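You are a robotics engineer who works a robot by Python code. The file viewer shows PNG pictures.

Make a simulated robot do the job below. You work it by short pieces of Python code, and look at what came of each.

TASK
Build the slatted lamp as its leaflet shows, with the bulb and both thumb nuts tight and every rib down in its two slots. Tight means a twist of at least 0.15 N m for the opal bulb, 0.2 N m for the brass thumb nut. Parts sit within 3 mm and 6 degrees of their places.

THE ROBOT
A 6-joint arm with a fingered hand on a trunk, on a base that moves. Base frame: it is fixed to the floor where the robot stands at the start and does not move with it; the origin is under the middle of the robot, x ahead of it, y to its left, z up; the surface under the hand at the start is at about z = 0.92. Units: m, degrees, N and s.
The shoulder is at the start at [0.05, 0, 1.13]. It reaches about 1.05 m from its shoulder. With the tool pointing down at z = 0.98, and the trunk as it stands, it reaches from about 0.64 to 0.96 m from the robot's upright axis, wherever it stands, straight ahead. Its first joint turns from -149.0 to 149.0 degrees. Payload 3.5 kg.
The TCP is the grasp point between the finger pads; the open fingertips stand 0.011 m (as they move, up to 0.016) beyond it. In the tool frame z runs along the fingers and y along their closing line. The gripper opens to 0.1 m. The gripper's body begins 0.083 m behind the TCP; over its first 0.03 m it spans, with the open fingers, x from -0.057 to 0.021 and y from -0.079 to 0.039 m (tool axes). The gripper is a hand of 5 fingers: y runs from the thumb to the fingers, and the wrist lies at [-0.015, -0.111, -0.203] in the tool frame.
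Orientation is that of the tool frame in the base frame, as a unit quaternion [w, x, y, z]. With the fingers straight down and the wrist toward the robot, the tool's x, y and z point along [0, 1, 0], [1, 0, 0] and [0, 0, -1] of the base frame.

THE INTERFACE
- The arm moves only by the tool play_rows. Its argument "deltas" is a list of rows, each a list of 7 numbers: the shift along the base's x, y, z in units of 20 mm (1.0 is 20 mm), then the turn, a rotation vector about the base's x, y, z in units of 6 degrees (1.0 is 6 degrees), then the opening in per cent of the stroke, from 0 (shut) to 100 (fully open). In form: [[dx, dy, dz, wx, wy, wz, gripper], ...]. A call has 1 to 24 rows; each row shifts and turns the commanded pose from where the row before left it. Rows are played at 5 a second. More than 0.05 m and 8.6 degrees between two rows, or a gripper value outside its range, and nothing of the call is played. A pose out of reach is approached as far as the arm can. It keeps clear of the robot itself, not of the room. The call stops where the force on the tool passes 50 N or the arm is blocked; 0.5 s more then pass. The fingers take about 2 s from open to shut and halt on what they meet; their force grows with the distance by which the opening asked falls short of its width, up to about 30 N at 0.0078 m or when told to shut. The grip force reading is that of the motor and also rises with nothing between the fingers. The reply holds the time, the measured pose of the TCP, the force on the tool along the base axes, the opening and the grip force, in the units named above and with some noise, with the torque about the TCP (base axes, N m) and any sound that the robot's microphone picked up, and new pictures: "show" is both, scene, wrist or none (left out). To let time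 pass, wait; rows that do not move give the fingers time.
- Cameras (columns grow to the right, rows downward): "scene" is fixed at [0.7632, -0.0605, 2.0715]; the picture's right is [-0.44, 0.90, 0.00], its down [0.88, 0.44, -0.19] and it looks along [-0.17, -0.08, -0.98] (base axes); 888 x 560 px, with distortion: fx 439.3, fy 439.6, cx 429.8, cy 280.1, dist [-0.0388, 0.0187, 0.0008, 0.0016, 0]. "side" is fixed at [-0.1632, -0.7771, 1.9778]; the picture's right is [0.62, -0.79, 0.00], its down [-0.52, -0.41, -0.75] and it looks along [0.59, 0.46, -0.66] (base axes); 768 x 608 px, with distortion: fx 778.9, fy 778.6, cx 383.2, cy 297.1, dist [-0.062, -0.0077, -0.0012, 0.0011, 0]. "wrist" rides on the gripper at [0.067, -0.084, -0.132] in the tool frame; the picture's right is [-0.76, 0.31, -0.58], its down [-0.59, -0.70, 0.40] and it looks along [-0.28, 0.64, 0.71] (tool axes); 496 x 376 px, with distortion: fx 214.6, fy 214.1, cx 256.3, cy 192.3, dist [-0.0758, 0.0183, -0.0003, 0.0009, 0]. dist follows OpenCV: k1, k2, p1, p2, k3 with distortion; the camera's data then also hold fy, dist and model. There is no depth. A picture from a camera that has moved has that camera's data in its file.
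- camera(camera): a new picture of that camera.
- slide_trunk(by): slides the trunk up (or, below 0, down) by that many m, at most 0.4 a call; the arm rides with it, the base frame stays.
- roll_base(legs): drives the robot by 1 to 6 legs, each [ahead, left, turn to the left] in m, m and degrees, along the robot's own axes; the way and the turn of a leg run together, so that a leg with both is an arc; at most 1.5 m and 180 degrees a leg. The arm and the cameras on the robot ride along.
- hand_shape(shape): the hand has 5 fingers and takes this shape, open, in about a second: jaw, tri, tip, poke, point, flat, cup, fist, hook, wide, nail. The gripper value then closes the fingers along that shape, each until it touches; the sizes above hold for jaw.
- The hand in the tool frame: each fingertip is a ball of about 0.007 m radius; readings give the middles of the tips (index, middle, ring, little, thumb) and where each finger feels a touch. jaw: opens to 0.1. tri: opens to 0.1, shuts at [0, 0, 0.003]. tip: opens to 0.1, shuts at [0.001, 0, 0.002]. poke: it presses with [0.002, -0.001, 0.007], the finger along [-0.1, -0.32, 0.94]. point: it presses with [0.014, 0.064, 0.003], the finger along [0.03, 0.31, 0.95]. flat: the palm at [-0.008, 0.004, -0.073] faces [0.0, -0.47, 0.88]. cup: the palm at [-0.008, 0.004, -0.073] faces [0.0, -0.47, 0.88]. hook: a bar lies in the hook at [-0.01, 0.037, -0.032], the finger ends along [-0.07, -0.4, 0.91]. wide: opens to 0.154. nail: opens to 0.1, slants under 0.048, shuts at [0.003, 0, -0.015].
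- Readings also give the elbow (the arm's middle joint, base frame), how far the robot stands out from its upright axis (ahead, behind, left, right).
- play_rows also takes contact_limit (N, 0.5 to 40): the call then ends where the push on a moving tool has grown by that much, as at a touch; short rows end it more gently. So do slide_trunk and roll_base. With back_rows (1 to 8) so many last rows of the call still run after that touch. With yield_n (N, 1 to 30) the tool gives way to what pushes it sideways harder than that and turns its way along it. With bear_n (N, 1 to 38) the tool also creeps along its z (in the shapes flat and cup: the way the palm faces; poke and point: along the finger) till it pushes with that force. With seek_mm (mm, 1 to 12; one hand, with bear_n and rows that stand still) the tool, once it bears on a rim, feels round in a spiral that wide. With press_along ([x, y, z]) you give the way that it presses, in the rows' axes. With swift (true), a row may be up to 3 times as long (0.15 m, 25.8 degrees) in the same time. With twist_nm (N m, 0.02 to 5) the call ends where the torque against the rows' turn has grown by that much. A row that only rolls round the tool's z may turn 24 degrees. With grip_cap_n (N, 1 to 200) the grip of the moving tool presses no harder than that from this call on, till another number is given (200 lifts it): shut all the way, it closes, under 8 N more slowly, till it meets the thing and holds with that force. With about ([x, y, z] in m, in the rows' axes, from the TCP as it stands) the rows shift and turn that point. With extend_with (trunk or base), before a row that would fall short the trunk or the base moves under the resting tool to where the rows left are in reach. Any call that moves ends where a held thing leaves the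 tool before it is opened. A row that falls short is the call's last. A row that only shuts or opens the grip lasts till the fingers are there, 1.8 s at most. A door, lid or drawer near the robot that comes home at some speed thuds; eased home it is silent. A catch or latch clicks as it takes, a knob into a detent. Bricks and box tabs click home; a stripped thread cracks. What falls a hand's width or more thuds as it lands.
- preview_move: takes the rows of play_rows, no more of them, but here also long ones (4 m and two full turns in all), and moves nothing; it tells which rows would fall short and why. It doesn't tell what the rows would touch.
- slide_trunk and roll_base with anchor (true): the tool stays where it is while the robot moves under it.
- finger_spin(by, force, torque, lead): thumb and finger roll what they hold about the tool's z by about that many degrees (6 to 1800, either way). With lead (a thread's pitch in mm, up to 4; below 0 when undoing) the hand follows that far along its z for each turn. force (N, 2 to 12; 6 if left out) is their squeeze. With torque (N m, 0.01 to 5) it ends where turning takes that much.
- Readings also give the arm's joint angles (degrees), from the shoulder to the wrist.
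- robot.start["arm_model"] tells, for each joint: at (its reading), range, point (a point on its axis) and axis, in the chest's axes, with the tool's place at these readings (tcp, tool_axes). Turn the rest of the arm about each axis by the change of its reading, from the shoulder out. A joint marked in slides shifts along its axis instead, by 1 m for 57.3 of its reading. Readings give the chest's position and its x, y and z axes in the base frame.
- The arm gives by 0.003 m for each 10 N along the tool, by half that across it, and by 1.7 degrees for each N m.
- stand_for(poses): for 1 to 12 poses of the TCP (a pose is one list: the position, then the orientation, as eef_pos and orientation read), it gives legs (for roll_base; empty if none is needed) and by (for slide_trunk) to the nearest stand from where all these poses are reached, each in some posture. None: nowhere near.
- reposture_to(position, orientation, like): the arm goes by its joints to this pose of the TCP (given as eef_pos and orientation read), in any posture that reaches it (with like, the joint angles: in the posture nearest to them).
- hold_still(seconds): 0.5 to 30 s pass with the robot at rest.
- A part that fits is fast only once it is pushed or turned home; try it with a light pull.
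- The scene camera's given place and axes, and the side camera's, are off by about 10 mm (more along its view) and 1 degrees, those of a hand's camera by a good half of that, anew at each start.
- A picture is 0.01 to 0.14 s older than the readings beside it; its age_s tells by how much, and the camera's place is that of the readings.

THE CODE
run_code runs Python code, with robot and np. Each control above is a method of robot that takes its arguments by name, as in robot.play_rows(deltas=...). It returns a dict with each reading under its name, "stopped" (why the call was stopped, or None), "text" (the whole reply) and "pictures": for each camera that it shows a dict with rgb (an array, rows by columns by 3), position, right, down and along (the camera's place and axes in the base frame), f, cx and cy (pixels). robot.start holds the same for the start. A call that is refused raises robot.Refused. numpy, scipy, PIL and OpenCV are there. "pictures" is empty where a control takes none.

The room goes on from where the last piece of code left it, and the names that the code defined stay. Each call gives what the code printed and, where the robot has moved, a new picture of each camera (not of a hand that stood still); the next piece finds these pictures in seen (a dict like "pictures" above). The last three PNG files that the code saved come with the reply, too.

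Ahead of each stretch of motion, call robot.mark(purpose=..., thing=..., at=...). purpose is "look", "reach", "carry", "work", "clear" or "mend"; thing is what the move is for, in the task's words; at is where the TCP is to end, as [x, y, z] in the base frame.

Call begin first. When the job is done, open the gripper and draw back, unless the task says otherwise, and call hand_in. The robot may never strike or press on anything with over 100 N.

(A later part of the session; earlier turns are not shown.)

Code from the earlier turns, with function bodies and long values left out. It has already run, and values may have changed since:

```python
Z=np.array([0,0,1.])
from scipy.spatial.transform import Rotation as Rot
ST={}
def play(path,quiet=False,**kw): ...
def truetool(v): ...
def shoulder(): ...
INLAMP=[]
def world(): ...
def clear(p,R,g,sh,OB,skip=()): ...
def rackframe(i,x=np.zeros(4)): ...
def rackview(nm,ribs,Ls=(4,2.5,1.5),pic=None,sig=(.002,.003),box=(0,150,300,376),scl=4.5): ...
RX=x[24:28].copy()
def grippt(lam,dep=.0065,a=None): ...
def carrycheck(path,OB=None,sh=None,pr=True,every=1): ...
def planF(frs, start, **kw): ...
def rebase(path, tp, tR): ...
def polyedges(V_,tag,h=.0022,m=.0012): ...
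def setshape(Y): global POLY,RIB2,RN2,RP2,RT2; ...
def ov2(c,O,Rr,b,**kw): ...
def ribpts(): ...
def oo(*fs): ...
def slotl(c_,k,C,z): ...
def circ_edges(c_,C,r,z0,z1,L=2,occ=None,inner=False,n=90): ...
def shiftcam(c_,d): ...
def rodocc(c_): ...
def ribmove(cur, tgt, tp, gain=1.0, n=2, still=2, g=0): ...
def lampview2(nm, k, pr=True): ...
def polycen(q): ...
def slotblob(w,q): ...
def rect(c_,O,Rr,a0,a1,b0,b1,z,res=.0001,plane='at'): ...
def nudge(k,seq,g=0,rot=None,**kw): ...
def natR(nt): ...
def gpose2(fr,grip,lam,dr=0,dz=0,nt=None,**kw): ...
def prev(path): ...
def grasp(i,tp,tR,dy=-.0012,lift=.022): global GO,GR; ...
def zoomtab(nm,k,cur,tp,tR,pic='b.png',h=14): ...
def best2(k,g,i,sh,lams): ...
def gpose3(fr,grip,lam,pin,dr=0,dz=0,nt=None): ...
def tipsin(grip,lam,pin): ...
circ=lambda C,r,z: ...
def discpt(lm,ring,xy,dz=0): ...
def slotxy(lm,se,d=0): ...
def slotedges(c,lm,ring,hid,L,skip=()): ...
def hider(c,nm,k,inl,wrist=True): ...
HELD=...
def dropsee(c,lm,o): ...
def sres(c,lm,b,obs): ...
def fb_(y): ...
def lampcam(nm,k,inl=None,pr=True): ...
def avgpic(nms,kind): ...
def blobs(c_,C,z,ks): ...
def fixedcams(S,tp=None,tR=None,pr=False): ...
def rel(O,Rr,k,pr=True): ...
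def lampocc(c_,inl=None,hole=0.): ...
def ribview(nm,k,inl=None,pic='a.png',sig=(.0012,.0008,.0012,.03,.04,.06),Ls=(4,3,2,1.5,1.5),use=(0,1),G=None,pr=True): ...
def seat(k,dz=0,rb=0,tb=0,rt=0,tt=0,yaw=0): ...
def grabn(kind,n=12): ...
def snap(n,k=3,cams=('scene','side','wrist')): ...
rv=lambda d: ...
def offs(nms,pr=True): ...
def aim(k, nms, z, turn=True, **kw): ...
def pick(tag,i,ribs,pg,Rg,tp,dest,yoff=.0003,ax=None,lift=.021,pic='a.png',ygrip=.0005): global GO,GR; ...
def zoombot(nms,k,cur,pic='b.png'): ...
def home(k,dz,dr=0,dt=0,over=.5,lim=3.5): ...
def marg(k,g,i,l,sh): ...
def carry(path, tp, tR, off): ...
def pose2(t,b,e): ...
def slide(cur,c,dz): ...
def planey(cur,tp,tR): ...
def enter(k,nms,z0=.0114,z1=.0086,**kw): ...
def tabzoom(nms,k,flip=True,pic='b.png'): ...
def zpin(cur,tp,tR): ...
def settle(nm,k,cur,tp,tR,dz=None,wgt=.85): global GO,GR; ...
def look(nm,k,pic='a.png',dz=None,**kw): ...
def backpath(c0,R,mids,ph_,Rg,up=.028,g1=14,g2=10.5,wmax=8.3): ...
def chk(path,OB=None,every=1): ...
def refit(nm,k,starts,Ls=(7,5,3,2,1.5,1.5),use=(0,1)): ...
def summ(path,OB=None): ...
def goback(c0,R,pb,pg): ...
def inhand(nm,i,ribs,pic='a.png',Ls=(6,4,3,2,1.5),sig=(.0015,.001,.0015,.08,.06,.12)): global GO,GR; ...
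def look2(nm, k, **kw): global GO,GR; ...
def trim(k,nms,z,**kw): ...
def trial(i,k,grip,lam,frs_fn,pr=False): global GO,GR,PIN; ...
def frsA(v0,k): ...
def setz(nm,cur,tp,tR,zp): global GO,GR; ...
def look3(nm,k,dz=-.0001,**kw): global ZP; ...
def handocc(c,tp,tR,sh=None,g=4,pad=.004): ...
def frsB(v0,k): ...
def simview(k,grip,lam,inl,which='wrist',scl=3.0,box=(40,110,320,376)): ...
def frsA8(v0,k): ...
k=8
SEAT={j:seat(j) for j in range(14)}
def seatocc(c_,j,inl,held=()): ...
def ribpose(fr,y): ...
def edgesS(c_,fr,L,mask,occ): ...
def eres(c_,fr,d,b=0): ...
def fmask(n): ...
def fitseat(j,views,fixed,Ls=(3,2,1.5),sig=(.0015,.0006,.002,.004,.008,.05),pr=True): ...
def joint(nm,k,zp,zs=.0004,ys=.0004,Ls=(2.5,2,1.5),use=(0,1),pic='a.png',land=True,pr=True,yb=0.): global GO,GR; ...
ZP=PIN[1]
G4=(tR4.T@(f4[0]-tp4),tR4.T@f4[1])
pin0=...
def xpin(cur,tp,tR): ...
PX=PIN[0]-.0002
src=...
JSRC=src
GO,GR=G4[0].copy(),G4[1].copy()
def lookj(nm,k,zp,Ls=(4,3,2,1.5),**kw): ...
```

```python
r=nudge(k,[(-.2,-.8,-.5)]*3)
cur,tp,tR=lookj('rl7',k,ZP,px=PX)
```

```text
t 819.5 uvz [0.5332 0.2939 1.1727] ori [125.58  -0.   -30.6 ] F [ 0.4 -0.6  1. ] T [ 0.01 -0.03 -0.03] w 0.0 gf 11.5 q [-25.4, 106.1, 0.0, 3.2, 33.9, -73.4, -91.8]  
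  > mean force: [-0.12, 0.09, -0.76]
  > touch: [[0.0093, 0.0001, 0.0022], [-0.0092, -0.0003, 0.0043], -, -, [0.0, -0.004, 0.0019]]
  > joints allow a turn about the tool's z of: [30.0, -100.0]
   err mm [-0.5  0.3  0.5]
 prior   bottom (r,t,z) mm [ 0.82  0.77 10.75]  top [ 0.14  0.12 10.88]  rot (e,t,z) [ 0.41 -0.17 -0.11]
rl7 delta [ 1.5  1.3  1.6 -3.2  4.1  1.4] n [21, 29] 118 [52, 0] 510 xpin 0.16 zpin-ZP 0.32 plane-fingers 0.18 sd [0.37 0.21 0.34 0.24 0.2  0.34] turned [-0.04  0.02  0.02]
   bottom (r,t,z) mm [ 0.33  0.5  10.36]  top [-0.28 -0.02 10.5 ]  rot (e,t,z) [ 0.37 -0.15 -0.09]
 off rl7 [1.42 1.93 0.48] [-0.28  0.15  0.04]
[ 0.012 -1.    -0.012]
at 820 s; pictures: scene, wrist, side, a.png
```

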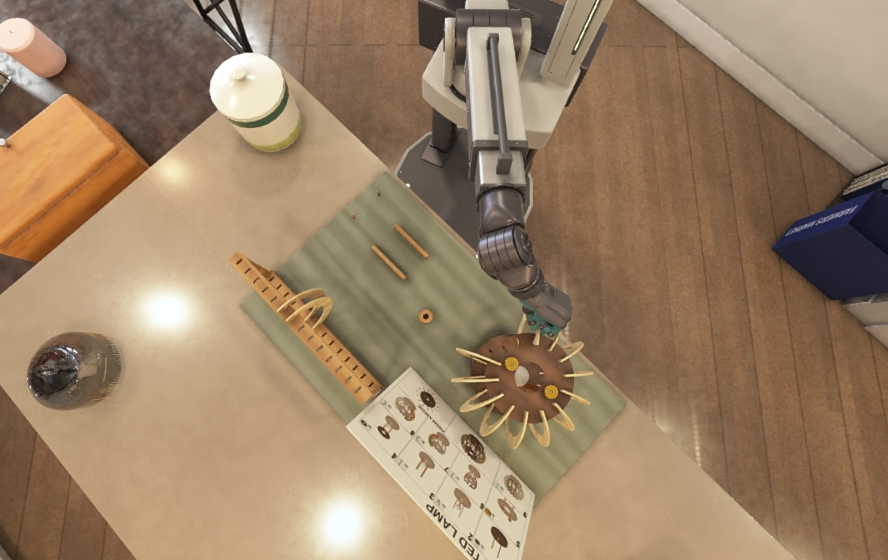

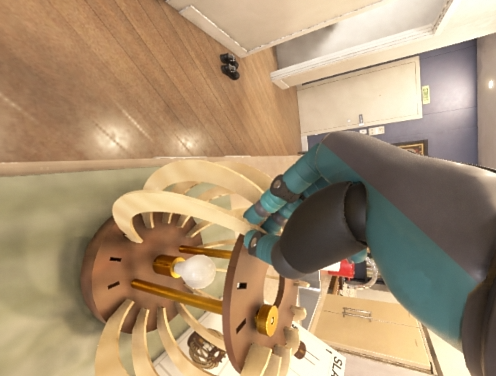

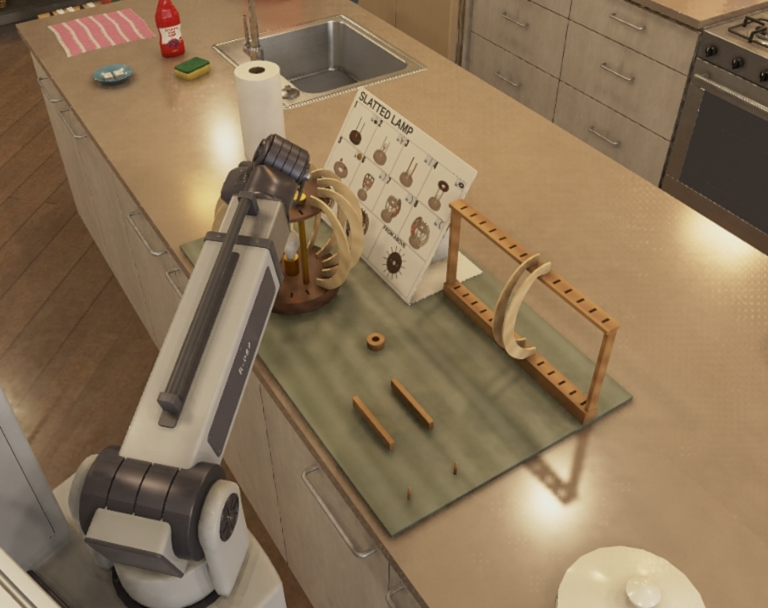

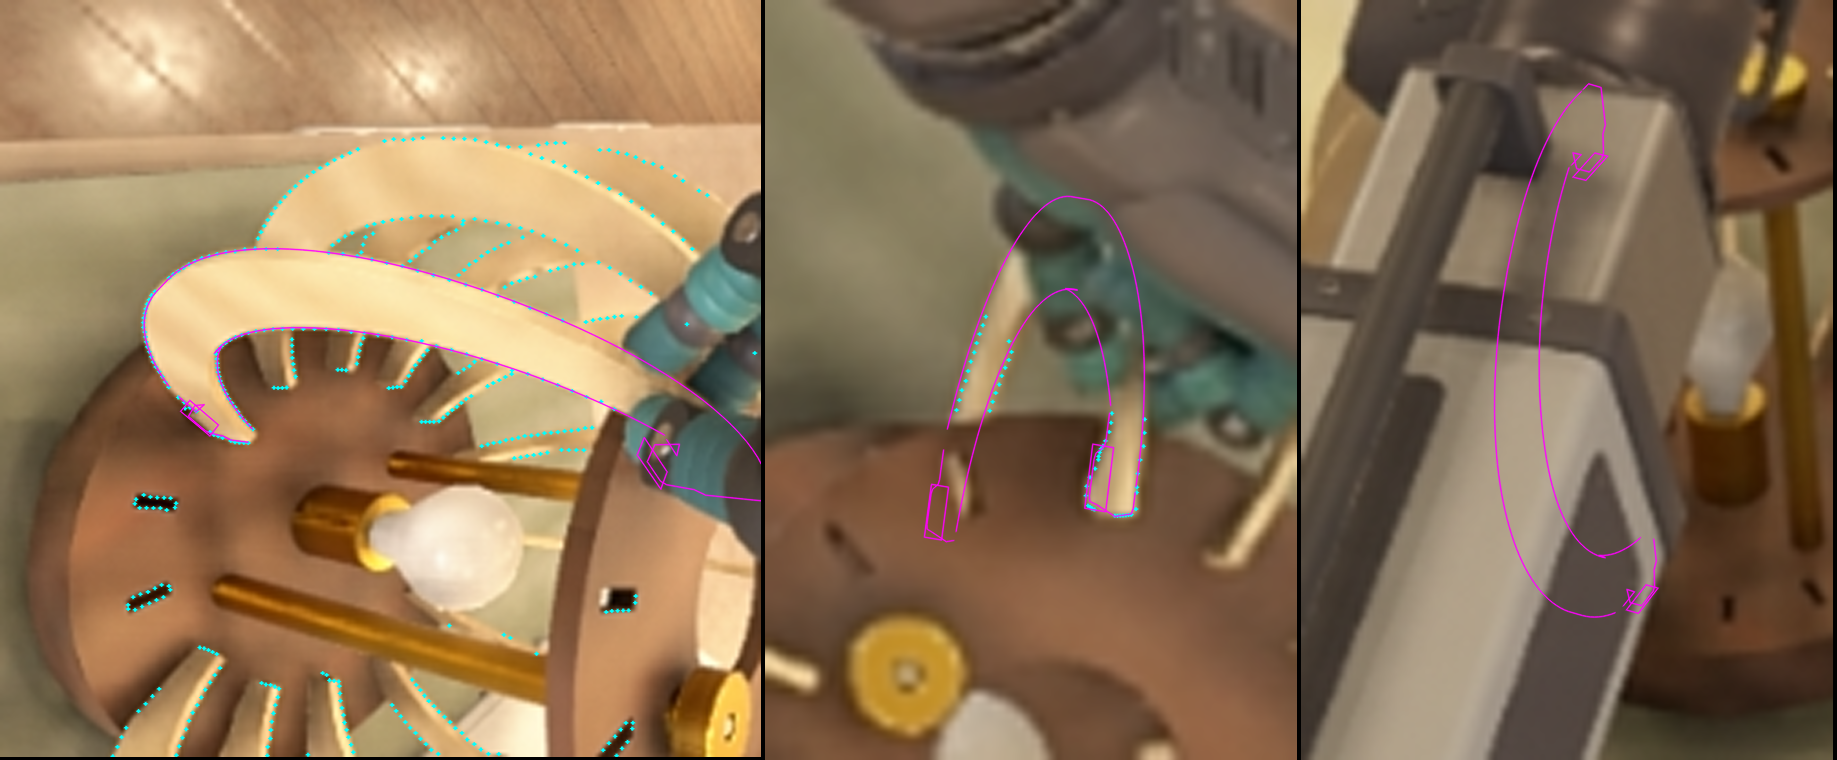

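```python
r=nudge(k,[(.1,-.2,0),(.1,-.2,-.9),(.1,-.2,-2.0),(.1,-.2,-2.0),(.1,-.2,-2.0)])
cur,tp,tR=lookj('rl8',k,ZP,px=PX)
```

```text
t 820.6 uvz [0.5329 0.2926 1.1697] ori [125.58  -0.   -30.6 ] F [-0.2  0.7  0.2] T [-0.    0.01  0.01] w 0.0 gf 11.8 q [-25.3, 106.0, 0.0, 3.2, 33.9, -73.4, -91.9]  
  > mean force: [0.3, -0.03, -0.07]
  > touch: [[0.0092, -0.0005, 0.0019], [-0.0079, 0.0003, 0.004], -, -, [0.0003, -0.0038, 0.0019]]
  > joints allow a turn about the tool's z of: [20.0, -100.0]
   err mm [-0.6 -1.1 -0.5]
 prior   bottom (r,t,z) mm [1.21 1.12 9.4 ]  top [0.53 0.48 9.53]  rot (e,t,z) [ 0.41 -0.17 -0.25]
rl8 delta [ 1.8  2.2  2.3 -1.   3.6  1.6] n [21, 28] 117 [53, 0] 498 xpin 0.29 zpin-ZP 0.31 plane-fingers 0.16 sd [0.38 0.21 0.34 0.25 0.2  0.34] turned [-0.06 -0.09  0.08]
   bottom (r,t,z) mm [1.06 0.88 9.2 ]  top [0.07 0.44 9.34]  rot (e,t,z) [ 0.35 -0.26 -0.17]
 off rl8 [1.47 1.23 1.37] [-0.3   0.21  0.02]
[ 0.013 -1.    -0.013]
at 821 s; pictures: scene, wrist, side, a.png
```

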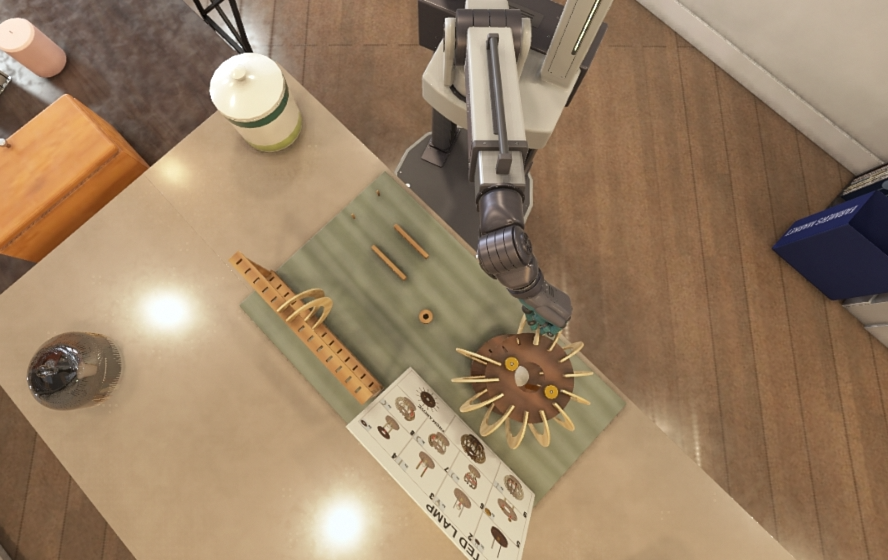

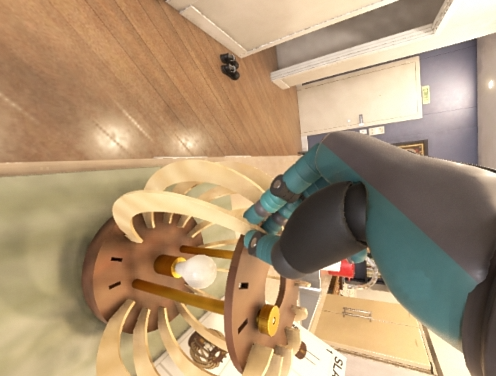

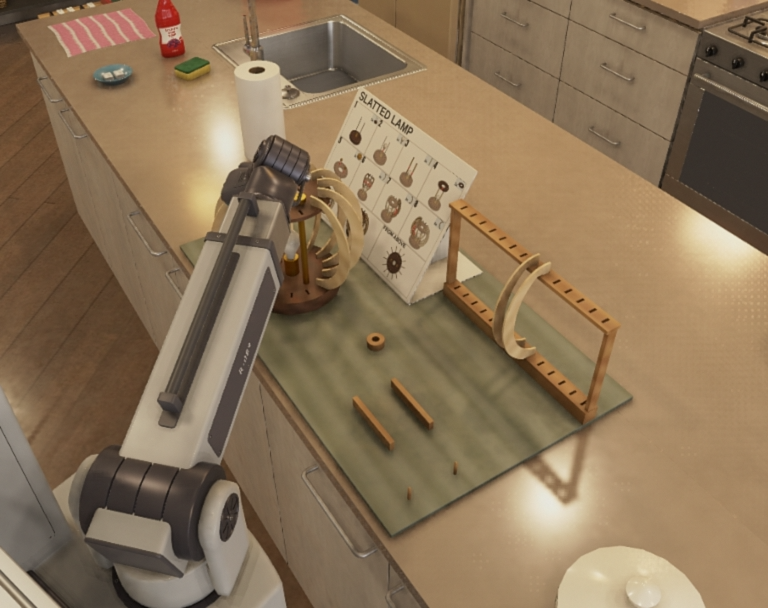

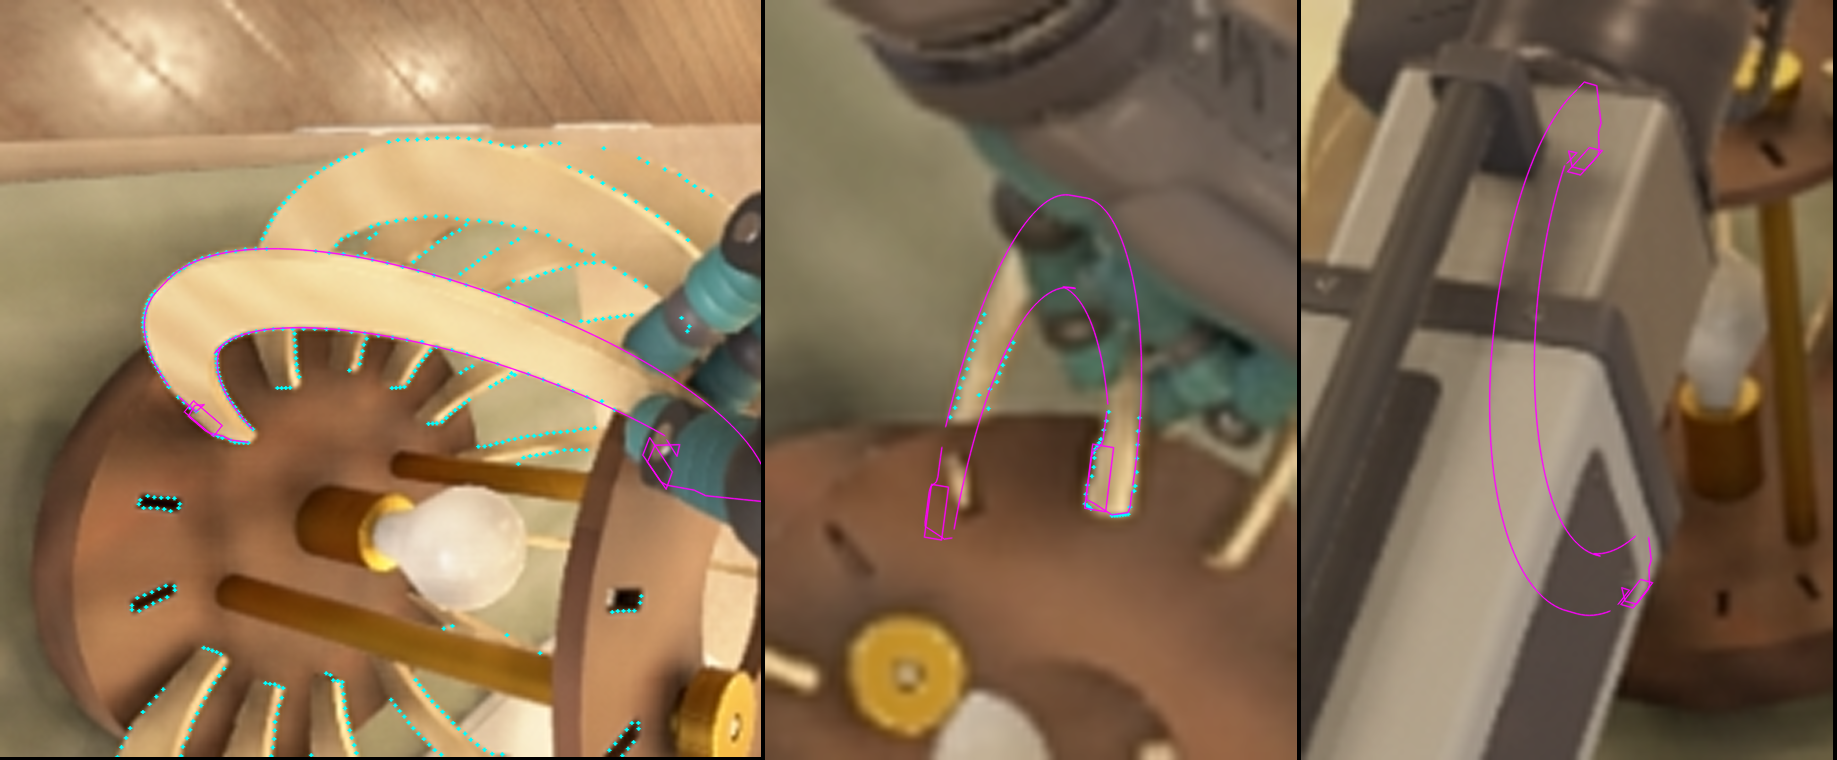

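```python
robot.mark(purpose='work',thing='rib',at=[float(a) for a in ST['cp']-Z*.009])
r=nudge(k,[(0,-.3,0),(0,-.3,-.8),(0,-.3,-2),(0,-.3,-5),(0,-.3,-8)]+[(0,-.3,-9.3)]*3,contact_limit=3)
cur,tp,tR=lookj('rl9',k,ZP,px=PX)
```

```text
t 822.5 uvz [0.5326 0.292  1.1622] ori [125.58  -0.   -30.6 ] F [0.1 0.8 0.5] T [ 0.03 -0.02  0.01] w 0.0 gf 12.2 q [-25.3, 105.0, 0.0, 3.0, 34.1, -72.6, -92.4]  
  > mean force: [0.03, 0.56, -0.32]
  > touch: [[0.009, -0.0001, 0.0014], [-0.0087, 0.0004, 0.0031], -, -, [0.001, -0.0043, 0.0011]]
  > joints allow a turn about the tool's z of: [20.0, -100.0]
   err mm [-0.6 -1.9  1.3]
 prior   bottom (r,t,z) mm [1.39 1.1  0.04]  top [0.63 0.36 0.17]  rot (e,t,z) [ 0.44 -0.19 -0.4 ]
rl9 delta [ 2.7  1.4  0.1 -5.   4.   1. ] n [21, 28] 114 [48, 0] 508 xpin 0.21 zpin-ZP 0.20 plane-fingers 0.33 sd [0.39 0.23 0.34 0.25 0.21 0.34] turned [-0.39  0.03  0.76]
   bottom (r,t,z) mm [ 1.09 -0.69  0.02]  top [ 0.44 -0.1   0.16]  rot (e,t,z) [ 0.04 -0.16  0.36]
 off rl9 [1.34 0.85 1.34] [-0.31  0.18  0.08]
[ 0.009 -1.    -0.004]
at 823 s; pictures: scene, wrist, side, a.png
```

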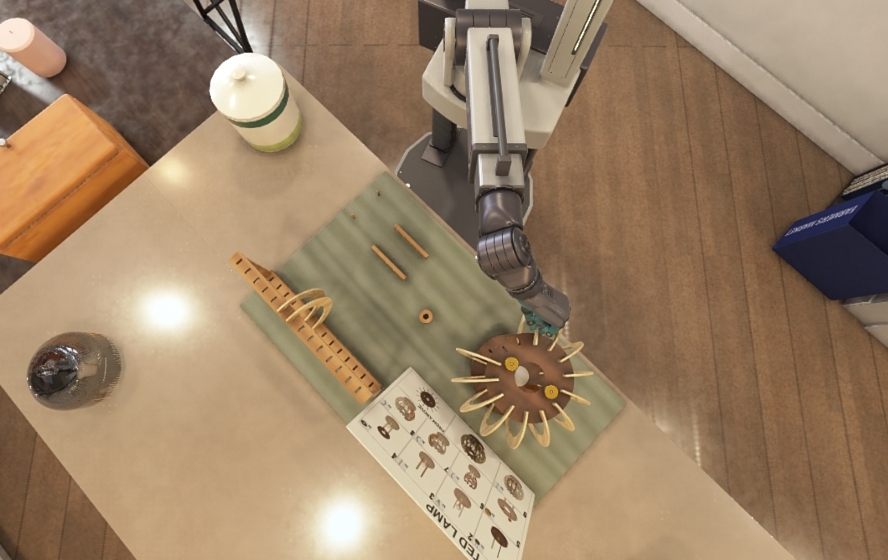

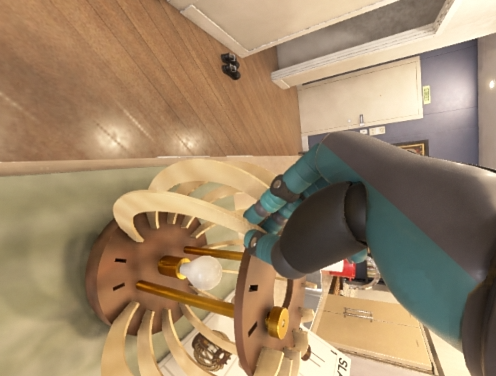

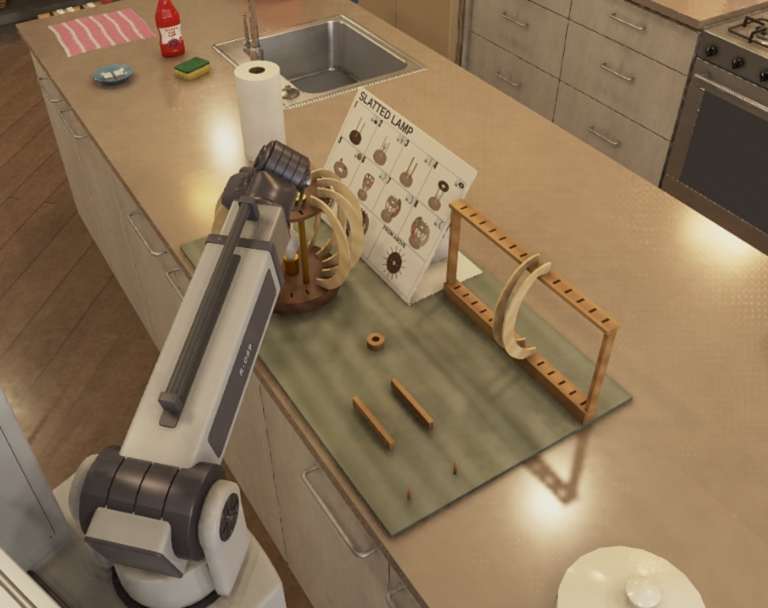

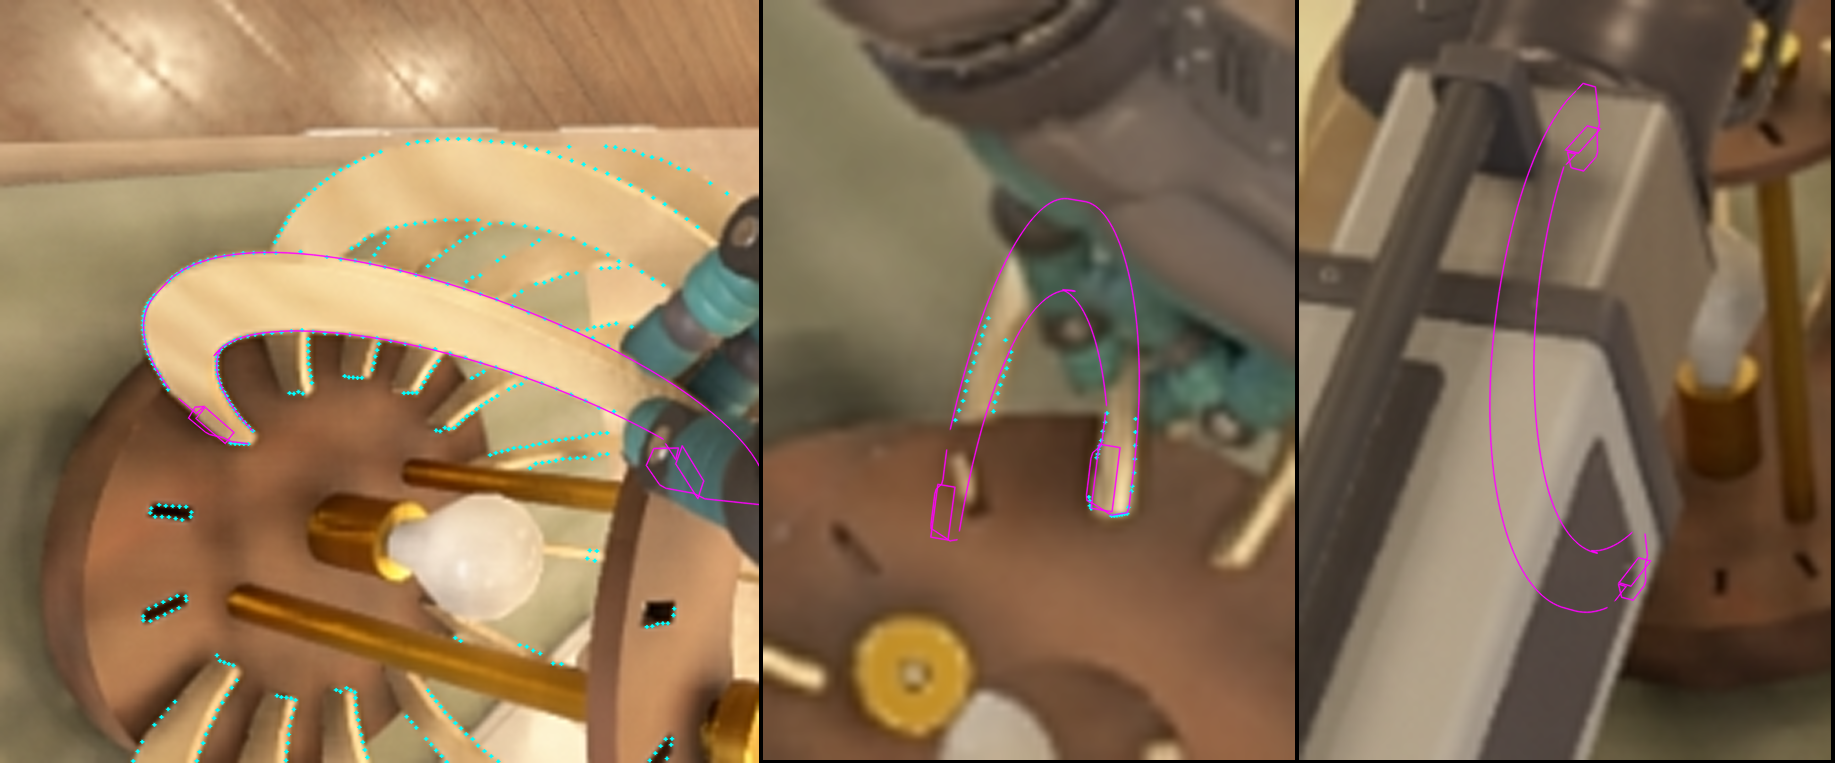

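```python
INLAMP.append(8); SEAT[8]=HELD['rl9'][0]; c0,R=ST['cp'].copy(),ST['cR'].copy()
lam=20; PIN_next=grippt(lam); pg,Rg=gpose2(rackframe(5,RX),'B',lam); ph_=pg-Rg[:,2]*.028
pb=backpath(c0,R,[((.585,.235,1.212),(92,0,-22),13),((.69,.13,1.218),(35,2,-4),12),((.775,.01,1.215),(-25,4,12),11),((.825,-.07,1.203),(-68,4,19),10.5)],ph_,Rg)
chk(pb); mm,cl=summ(pb); prev([(c0,R,14)]+pb)
```

```text
0 [0.526 0.289 1.187] [126.   0. -31.] [15. 51.] [(15, 'thumb', 'lampribs'), (17, 'index', 'lampribs')]
1 [0.539 0.272 1.202] [119.   0. -29.] [11. 49.] [(26, 'index', 'lampribs'), (39, 'thumb', 'lampribs')]
2 [0.552 0.261 1.207] [111.   0. -27.] [11. 49.] [(33, 'index', 'lampribs'), (45, 'index', 'lamp')]
3 [0.566 0.25  1.21 ] [103.   0. -25.] [13. 51.] [(45, 'index', 'lampribs'), (47, 'index', 'lamp')]
4 [0.58  0.239 1.211] [ 95.   0. -23.] [18. 54.] [(50, 'index', 'lamp'), (59, 'index', 'lampribs')]
5 [0.594 0.226 1.213] [ 87.   0. -21.] [24. 57.] [(54, 'index', 'lamp'), (64, 'index', 'nuts')]
6 [0.609 0.212 1.214] [ 79.   0. -18.] [26. 60.] [(61, 'index', 'lampribs'), (61, 'index', 'lamp')]
7 [0.624 0.198 1.215] [ 71.   0. -16.] [25. 64.] [(63, 'index', 'lampribs'), (72, 'index', 'lamp')]
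8 [0.639 0.184 1.216] [ 63.   1. -13.] [25. 68.] [(69, 'index', 'lampribs'), (85, 'index', 'lamp')]
9 [0.654 0.169 1.217] [ 55.   1. -10.] [25. 71.] [(80, 'index', 'lampribs'), (97, 'thumb', 'lampribs')]
10 [0.668 0.154 1.218] [48.  1. -8.] [25. 73.] [(94, 'index', 'lampribs'), (107, 'thumb', 'lampribs')]
11 [0.682 0.139 1.218] [40.  2. -5.] [26. 75.] [(110, 'index', 'lampribs'), (119, 'thumb', 'lampribs')]
12 [0.695 0.124 1.218] [32.  2. -3.] [26. 76.] [(126, 'index', 'lampribs'), (131, 'thumb', 'lampribs')]
13 [0.707 0.108 1.218] [24.  2. -1.] [26. 76.] [(139, 'index', 'rackframe'), (142, 'curled', 'rackframe')]
14 [0.719 0.093 1.218] [16.  3.  2.] [26. 76.] [(128, 'index', 'rackframe'), (134, 'curled', 'rackframe')]
15 [0.73  0.077 1.217] [8. 3. 4.] [26. 76.] [(118, 'index', 'rackframe'), (126, 'curled', 'rackframe')]
16 [0.741 0.061 1.217] [0. 3. 6.] [26. 76.] [(108, 'index', 'rackframe'), (119, 'curled', 'rackframe')]
17 [0.752 0.045 1.216] [-7.  4.  8.] [27. 77.] [(99, 'index', 'rackframe'), (113, 'curled', 'rackframe')]
18 [0.763 0.029 1.216] [-15.   4.  10.] [27. 79.] [(90, 'index', 'rackframe'), (108, 'curled', 'rackframe')]
19 [0.773 0.013 1.215] [-23.   4.  12.] [28. 84.] [(83, 'index', 'rackframe'), (97, 'index', 'ribs')]
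20 [ 0.783 -0.002  1.214] [-31.   4.  13.] [28. 90.] [(75, 'index', 'rackframe'), (81, 'index', 'ribs')]
21 [ 0.792 -0.018  1.213] [-39.   4.  15.] [29. 97.] [(66, 'index', 'ribs'), (68, 'index', 'rackframe')]
22 [ 0.802 -0.033  1.21 ] [-48.   4.  16.] [ 29. 105.] [(52, 'index', 'ribs'), (61, 'index', 'rackframe')]
23 [ 0.811 -0.048  1.208] [-56.   4.  18.] [ 30. 116.] [(40, 'index', 'ribs'), (54, 'thumb', 'ribs')]
24 [ 0.82  -0.062  1.205] [-64.   4.  19.] [ 28. 130.] [(33, 'index', 'ribs'), (40, 'thumb', 'ribs')]
25 [ 0.83  -0.077  1.201] [-72.   4.  19.] [ 25. 148.] [(27, 'index', 'ribs'), (28, 'thumb', 'ribs')]
26 [ 0.84  -0.091  1.196] [-80.   4.  20.] [ 21. 163.] [(18, 'index', 'ribs'), (19, 'thumb', 'ribs')]
27 [ 0.844 -0.096  1.193] [-83.   4.  20.] [ 19. 155.] [(17, 'index', 'ribs'), (17, 'thumb', 'ribs')]
28 [10.9 48.7] (0.014562432852206288, 'thumb', 'lampribs')
every row is in reach
fingertips at the last pose, as now bent (base frame): [[0.757, -0.293, 1.212], [0.741, -0.3, 1.205], [0.704, -0.285, 1.256], [0.694, -0.291, 1.261], [0.743, -0.283, 1.208]]
at 823 s; pictures: scene, wrist, side
```

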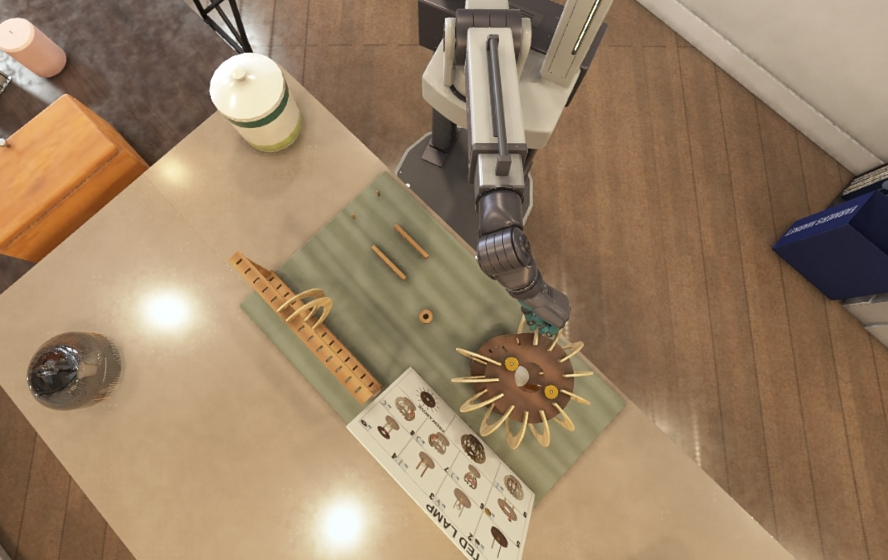

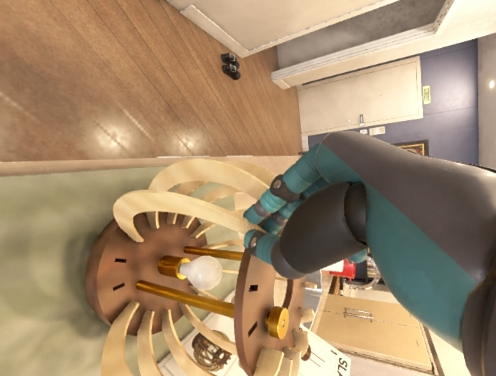

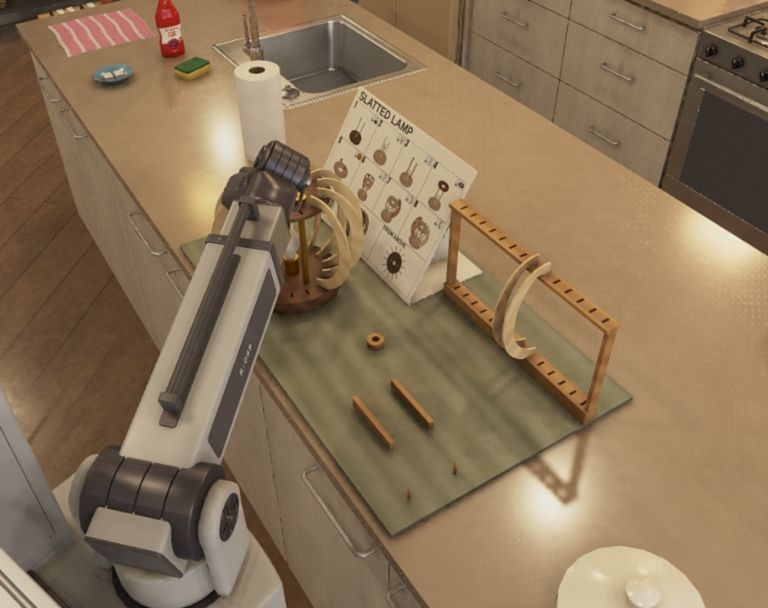

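```python
robot.mark(purpose='clear',thing='rib',at=[float(a) for a in pb[5][0]])
r=play([(c0,R,14),(c0+(pb[0][0]-c0)*.4,R,14)]+pb[:6])
if not r['stopped']:
    robot.mark(purpose='reach',thing='rib',at=[float(a) for a in pg]); r=play(pb[6:]+[pb[-1]]*2); PIN=PIN_next
    rackframe0=rackframe
    def rackframe(i,x=np.zeros(4)):
        fr=rackframe0(i,x)
        return ribpose(fr,np.r_[0,0,0,np.radians([.15,0,-.68])]) if i==5 else fr
    snap('rm1'); rackview('rm1',[5,6],Ls=(6,4,2.5,1.5),pic='a.png',box=(60,100,340,376),scl=3.6); tp,tR=truetool('rm1'); pg,_=gpose2(rackframe(5,RX),'B',lam); print((Rg.T@(pg-tp)*1e3).round(1),np.degrees(Rot.from_matrix(Rg.T@tR).as_rotvec()).round(1))
```

```text
t 825.6 uvz [0.5936 0.2245 1.2135] ori [ 86.38  -0.02 -20.45] F [0.1 0.4 0. ] T [ 0.02 -0.05  0.01] w 0.0127 gf 0.1 q [-22.3, 112.2, 0.0, 3.3, 13.9, -72.9, -51.3]  
  > joints allow a turn about the tool's z of: [150.0, -20.0]
   err mm [-0.7 -1.7  0.5]
t 830.8 uvz [ 0.8424 -0.0961  1.1937] ori [-83.24   4.79  19.52] F [-0.   1.  -0.1] T [-0.05  0.02 -0.01] w 0.0108 gf 0.2 q [-2.3, 104.6, 0.0, 10.2, -45.2, -96.2, 103.5]  
  > mean force: [-0.03, -0.05, 0.23]
  > joints allow a turn about the tool's z of: [40.0, -230.0]
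   err mm [-1.3  0.2  0.4]
rm1 delta [ 1.   2.   0.3 -4.4 -0.3 -0.2] n 214 med |res| 0.14
[ 1.  -0.2 29.3] [-0.3 -0.  -0.1]
at 831 s; pictures: scene, wrist, side, a.png
```

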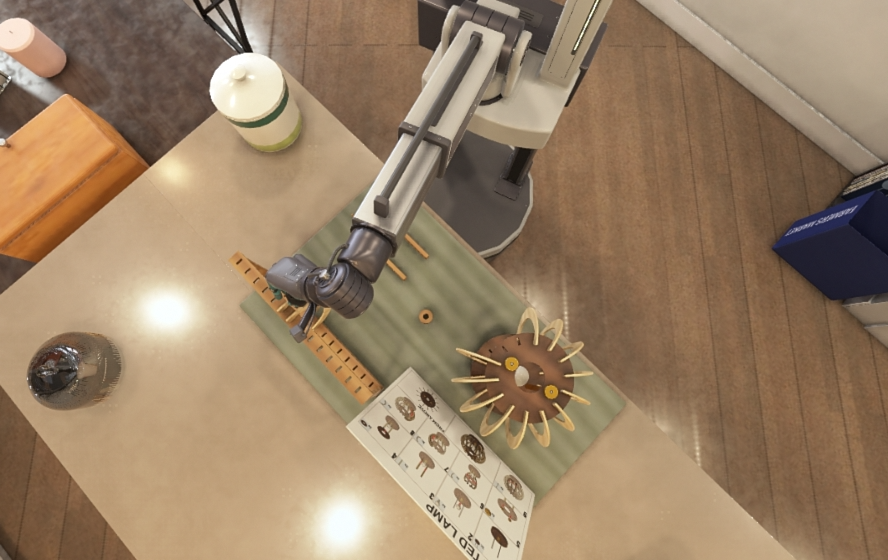

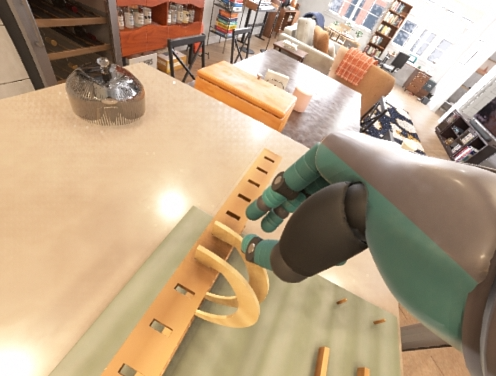

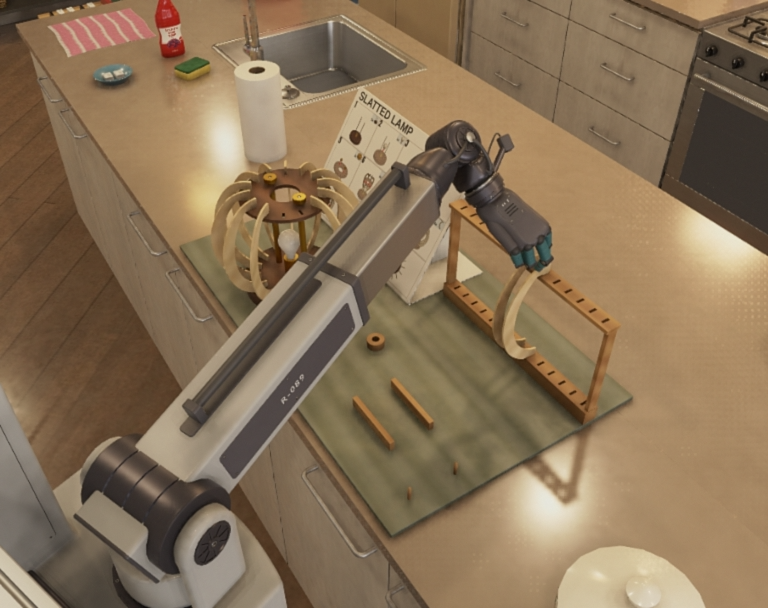

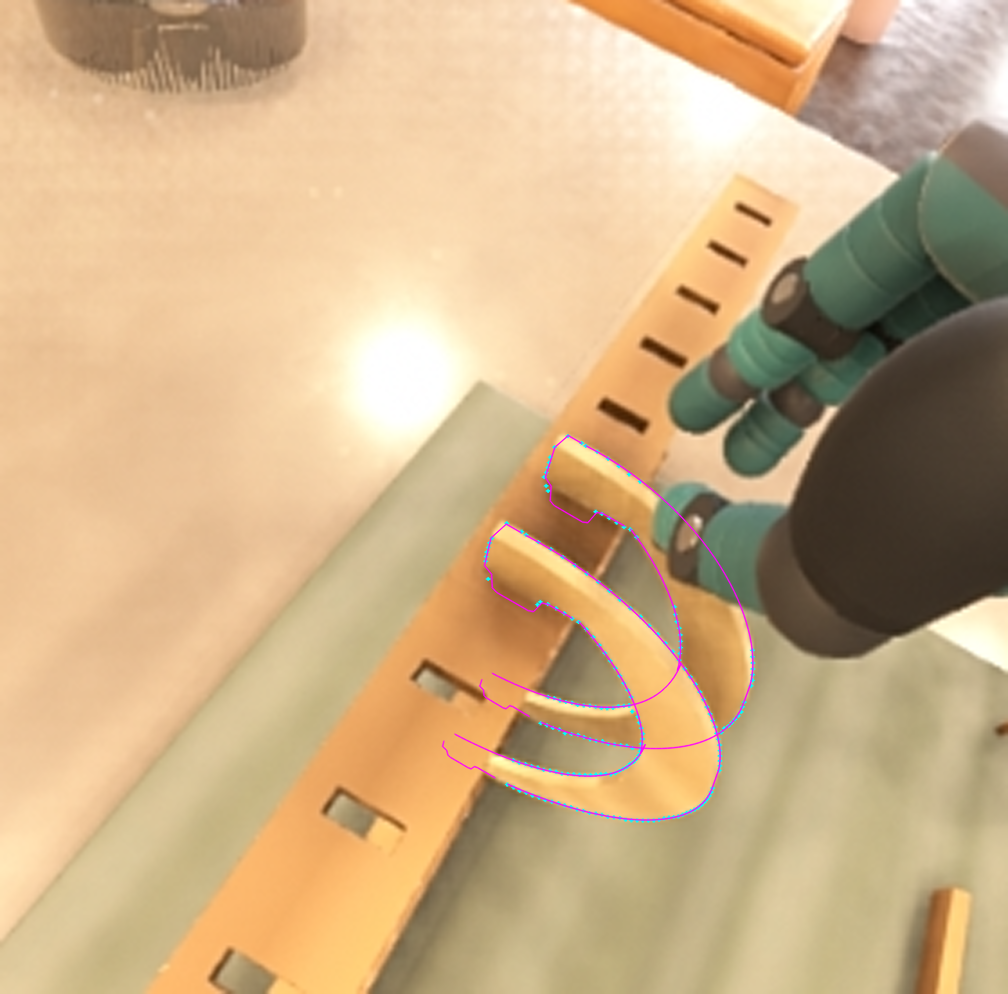

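```python
k=10
cl=[a for a in clear(pg,Rg,10.5,shoulder(),world()) if a[2]!='ribs']; print(cl[:2],PIN)
O_,R_=seat(k); dest=O_+R_@[PIN[0],0,PIN[1]]
if cl[0][0]>.001:
    res=pick('rm',5,[5,6],pg,Rg,tp,dest)
    if res: cur,tp,tR=res; ZP=zpin(cur,tp,tR); print(ZP,PIN)
```

```text
[(0.002461898526378949, 'thumb', 'rackframe'), (0.00417085481733136, 'index', 'rackframe')] [0.0877 1.1642]
t 831.9 uvz [ 0.8526 -0.0988  1.1661] ori [-83.24   4.79  19.52] F [ 1.2 -0.   1.7] T [0.06 0.01 0.  ] w 0.0108 gf 0.1 q [-1.8, 102.0, 0.0, 10.3, -44.9, -94.1, 105.0]  
  > mean force: [0.24, -0.13, 1.19]
  > touch: [-, -, -, -, [-0.0008, -0.0143, 0.0117]]
  > joints allow a turn about the tool's z of: [40.0, -230.0]
   err mm [-2.  -1.4 -0.1]
rm2 delta [-0.   2.4 -0.1 -0.6 -0.1 -0.1] n 171 med |res| 0.13
left to go (tool xyz) mm [ 0.7 -0.  -0.8]
t 833.6 uvz [ 0.8536 -0.0971  1.1668] ori [-83.24   4.79  19.52] F [-0.8 -1.2 -1. ] T [-0.01 -0.   -0.01] w 0.0013 gf 12.0 q [-1.9, 102.0, 0.0, 10.4, -45.0, -94.1, 105.0]  
  > mean force: [-0.58, -0.85, 0.14]
  > touch: [[0.0093, 0.0033, 0.0021], [-0.0075, -0.0005, 0.005], -, -, [-0.0006, -0.0039, 0.0021]]
  > joints allow a turn about the tool's z of: [40.0, -230.0]
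   err mm [-1.4 -0.3 -0.4]
t 834.7 uvz [ 0.855  -0.0972  1.188 ] ori [-83.26   4.69  19.27] F [-0.6 -1.   0.3] T [ 0.01 -0.01  0.  ] w 0.0012 gf 12.0 q [-1.9, 103.9, 0.0, 10.7, -45.1, -95.4, 103.7]  
  > mean force: [0.31, -0.27, 0.32]
  > touch: [[0.0088, 0.0029, 0.0015], [-0.0065, 0.0002, 0.0033], -, -, [0.0, -0.0023, 0.002]]
  > joints allow a turn about the tool's z of: [40.0, -230.0]
   err mm [ 0.1 -0.5 -0.2]
[[0.0083, 0.0065, 0.0021], [-0.0086, 0.0054, 0.0047], [-0.0228, -0.0205, -0.0538], [-0.0322, -0.0162, -0.0607], [0.0008, -0.0092, 0.0018]]
rm3 delta [-0.1  1.9 -0.1 -2.3 -0.2 -0. ] n 125 med |res| 0.10
  36.5 (-4, 0, 7) [-0.6 -2.2  1.8] [-1.9 -0.5 -0.3]
  36.3 (0, 0, 0) [-0.7 -2.4  1.9] [-2.1 -0.3 -0.2]
  35.8 (-4, 0, 0) [-0.6 -2.2  1.8] [-1.9 -0.4 -0.3]
  35.7 (0, 0, 7) [-0.7 -2.3  2. ] [-2.  -0.4 -0.1]
  35.5 (0, 0, -7) [-0.6 -2.   1.8] [-1.6 -0.5 -0.3]
normal [-0.105  0.993  0.054] pin in tool [1.8 0.2 3.9] top tab [ 0.8709 -0.0959  1.1753] bottom [ 0.8635 -0.0943  0.9817]
1.1643803682677079 [0.0877 1.1642]
at 835 s; pictures: scene, wrist, side, a.png
```

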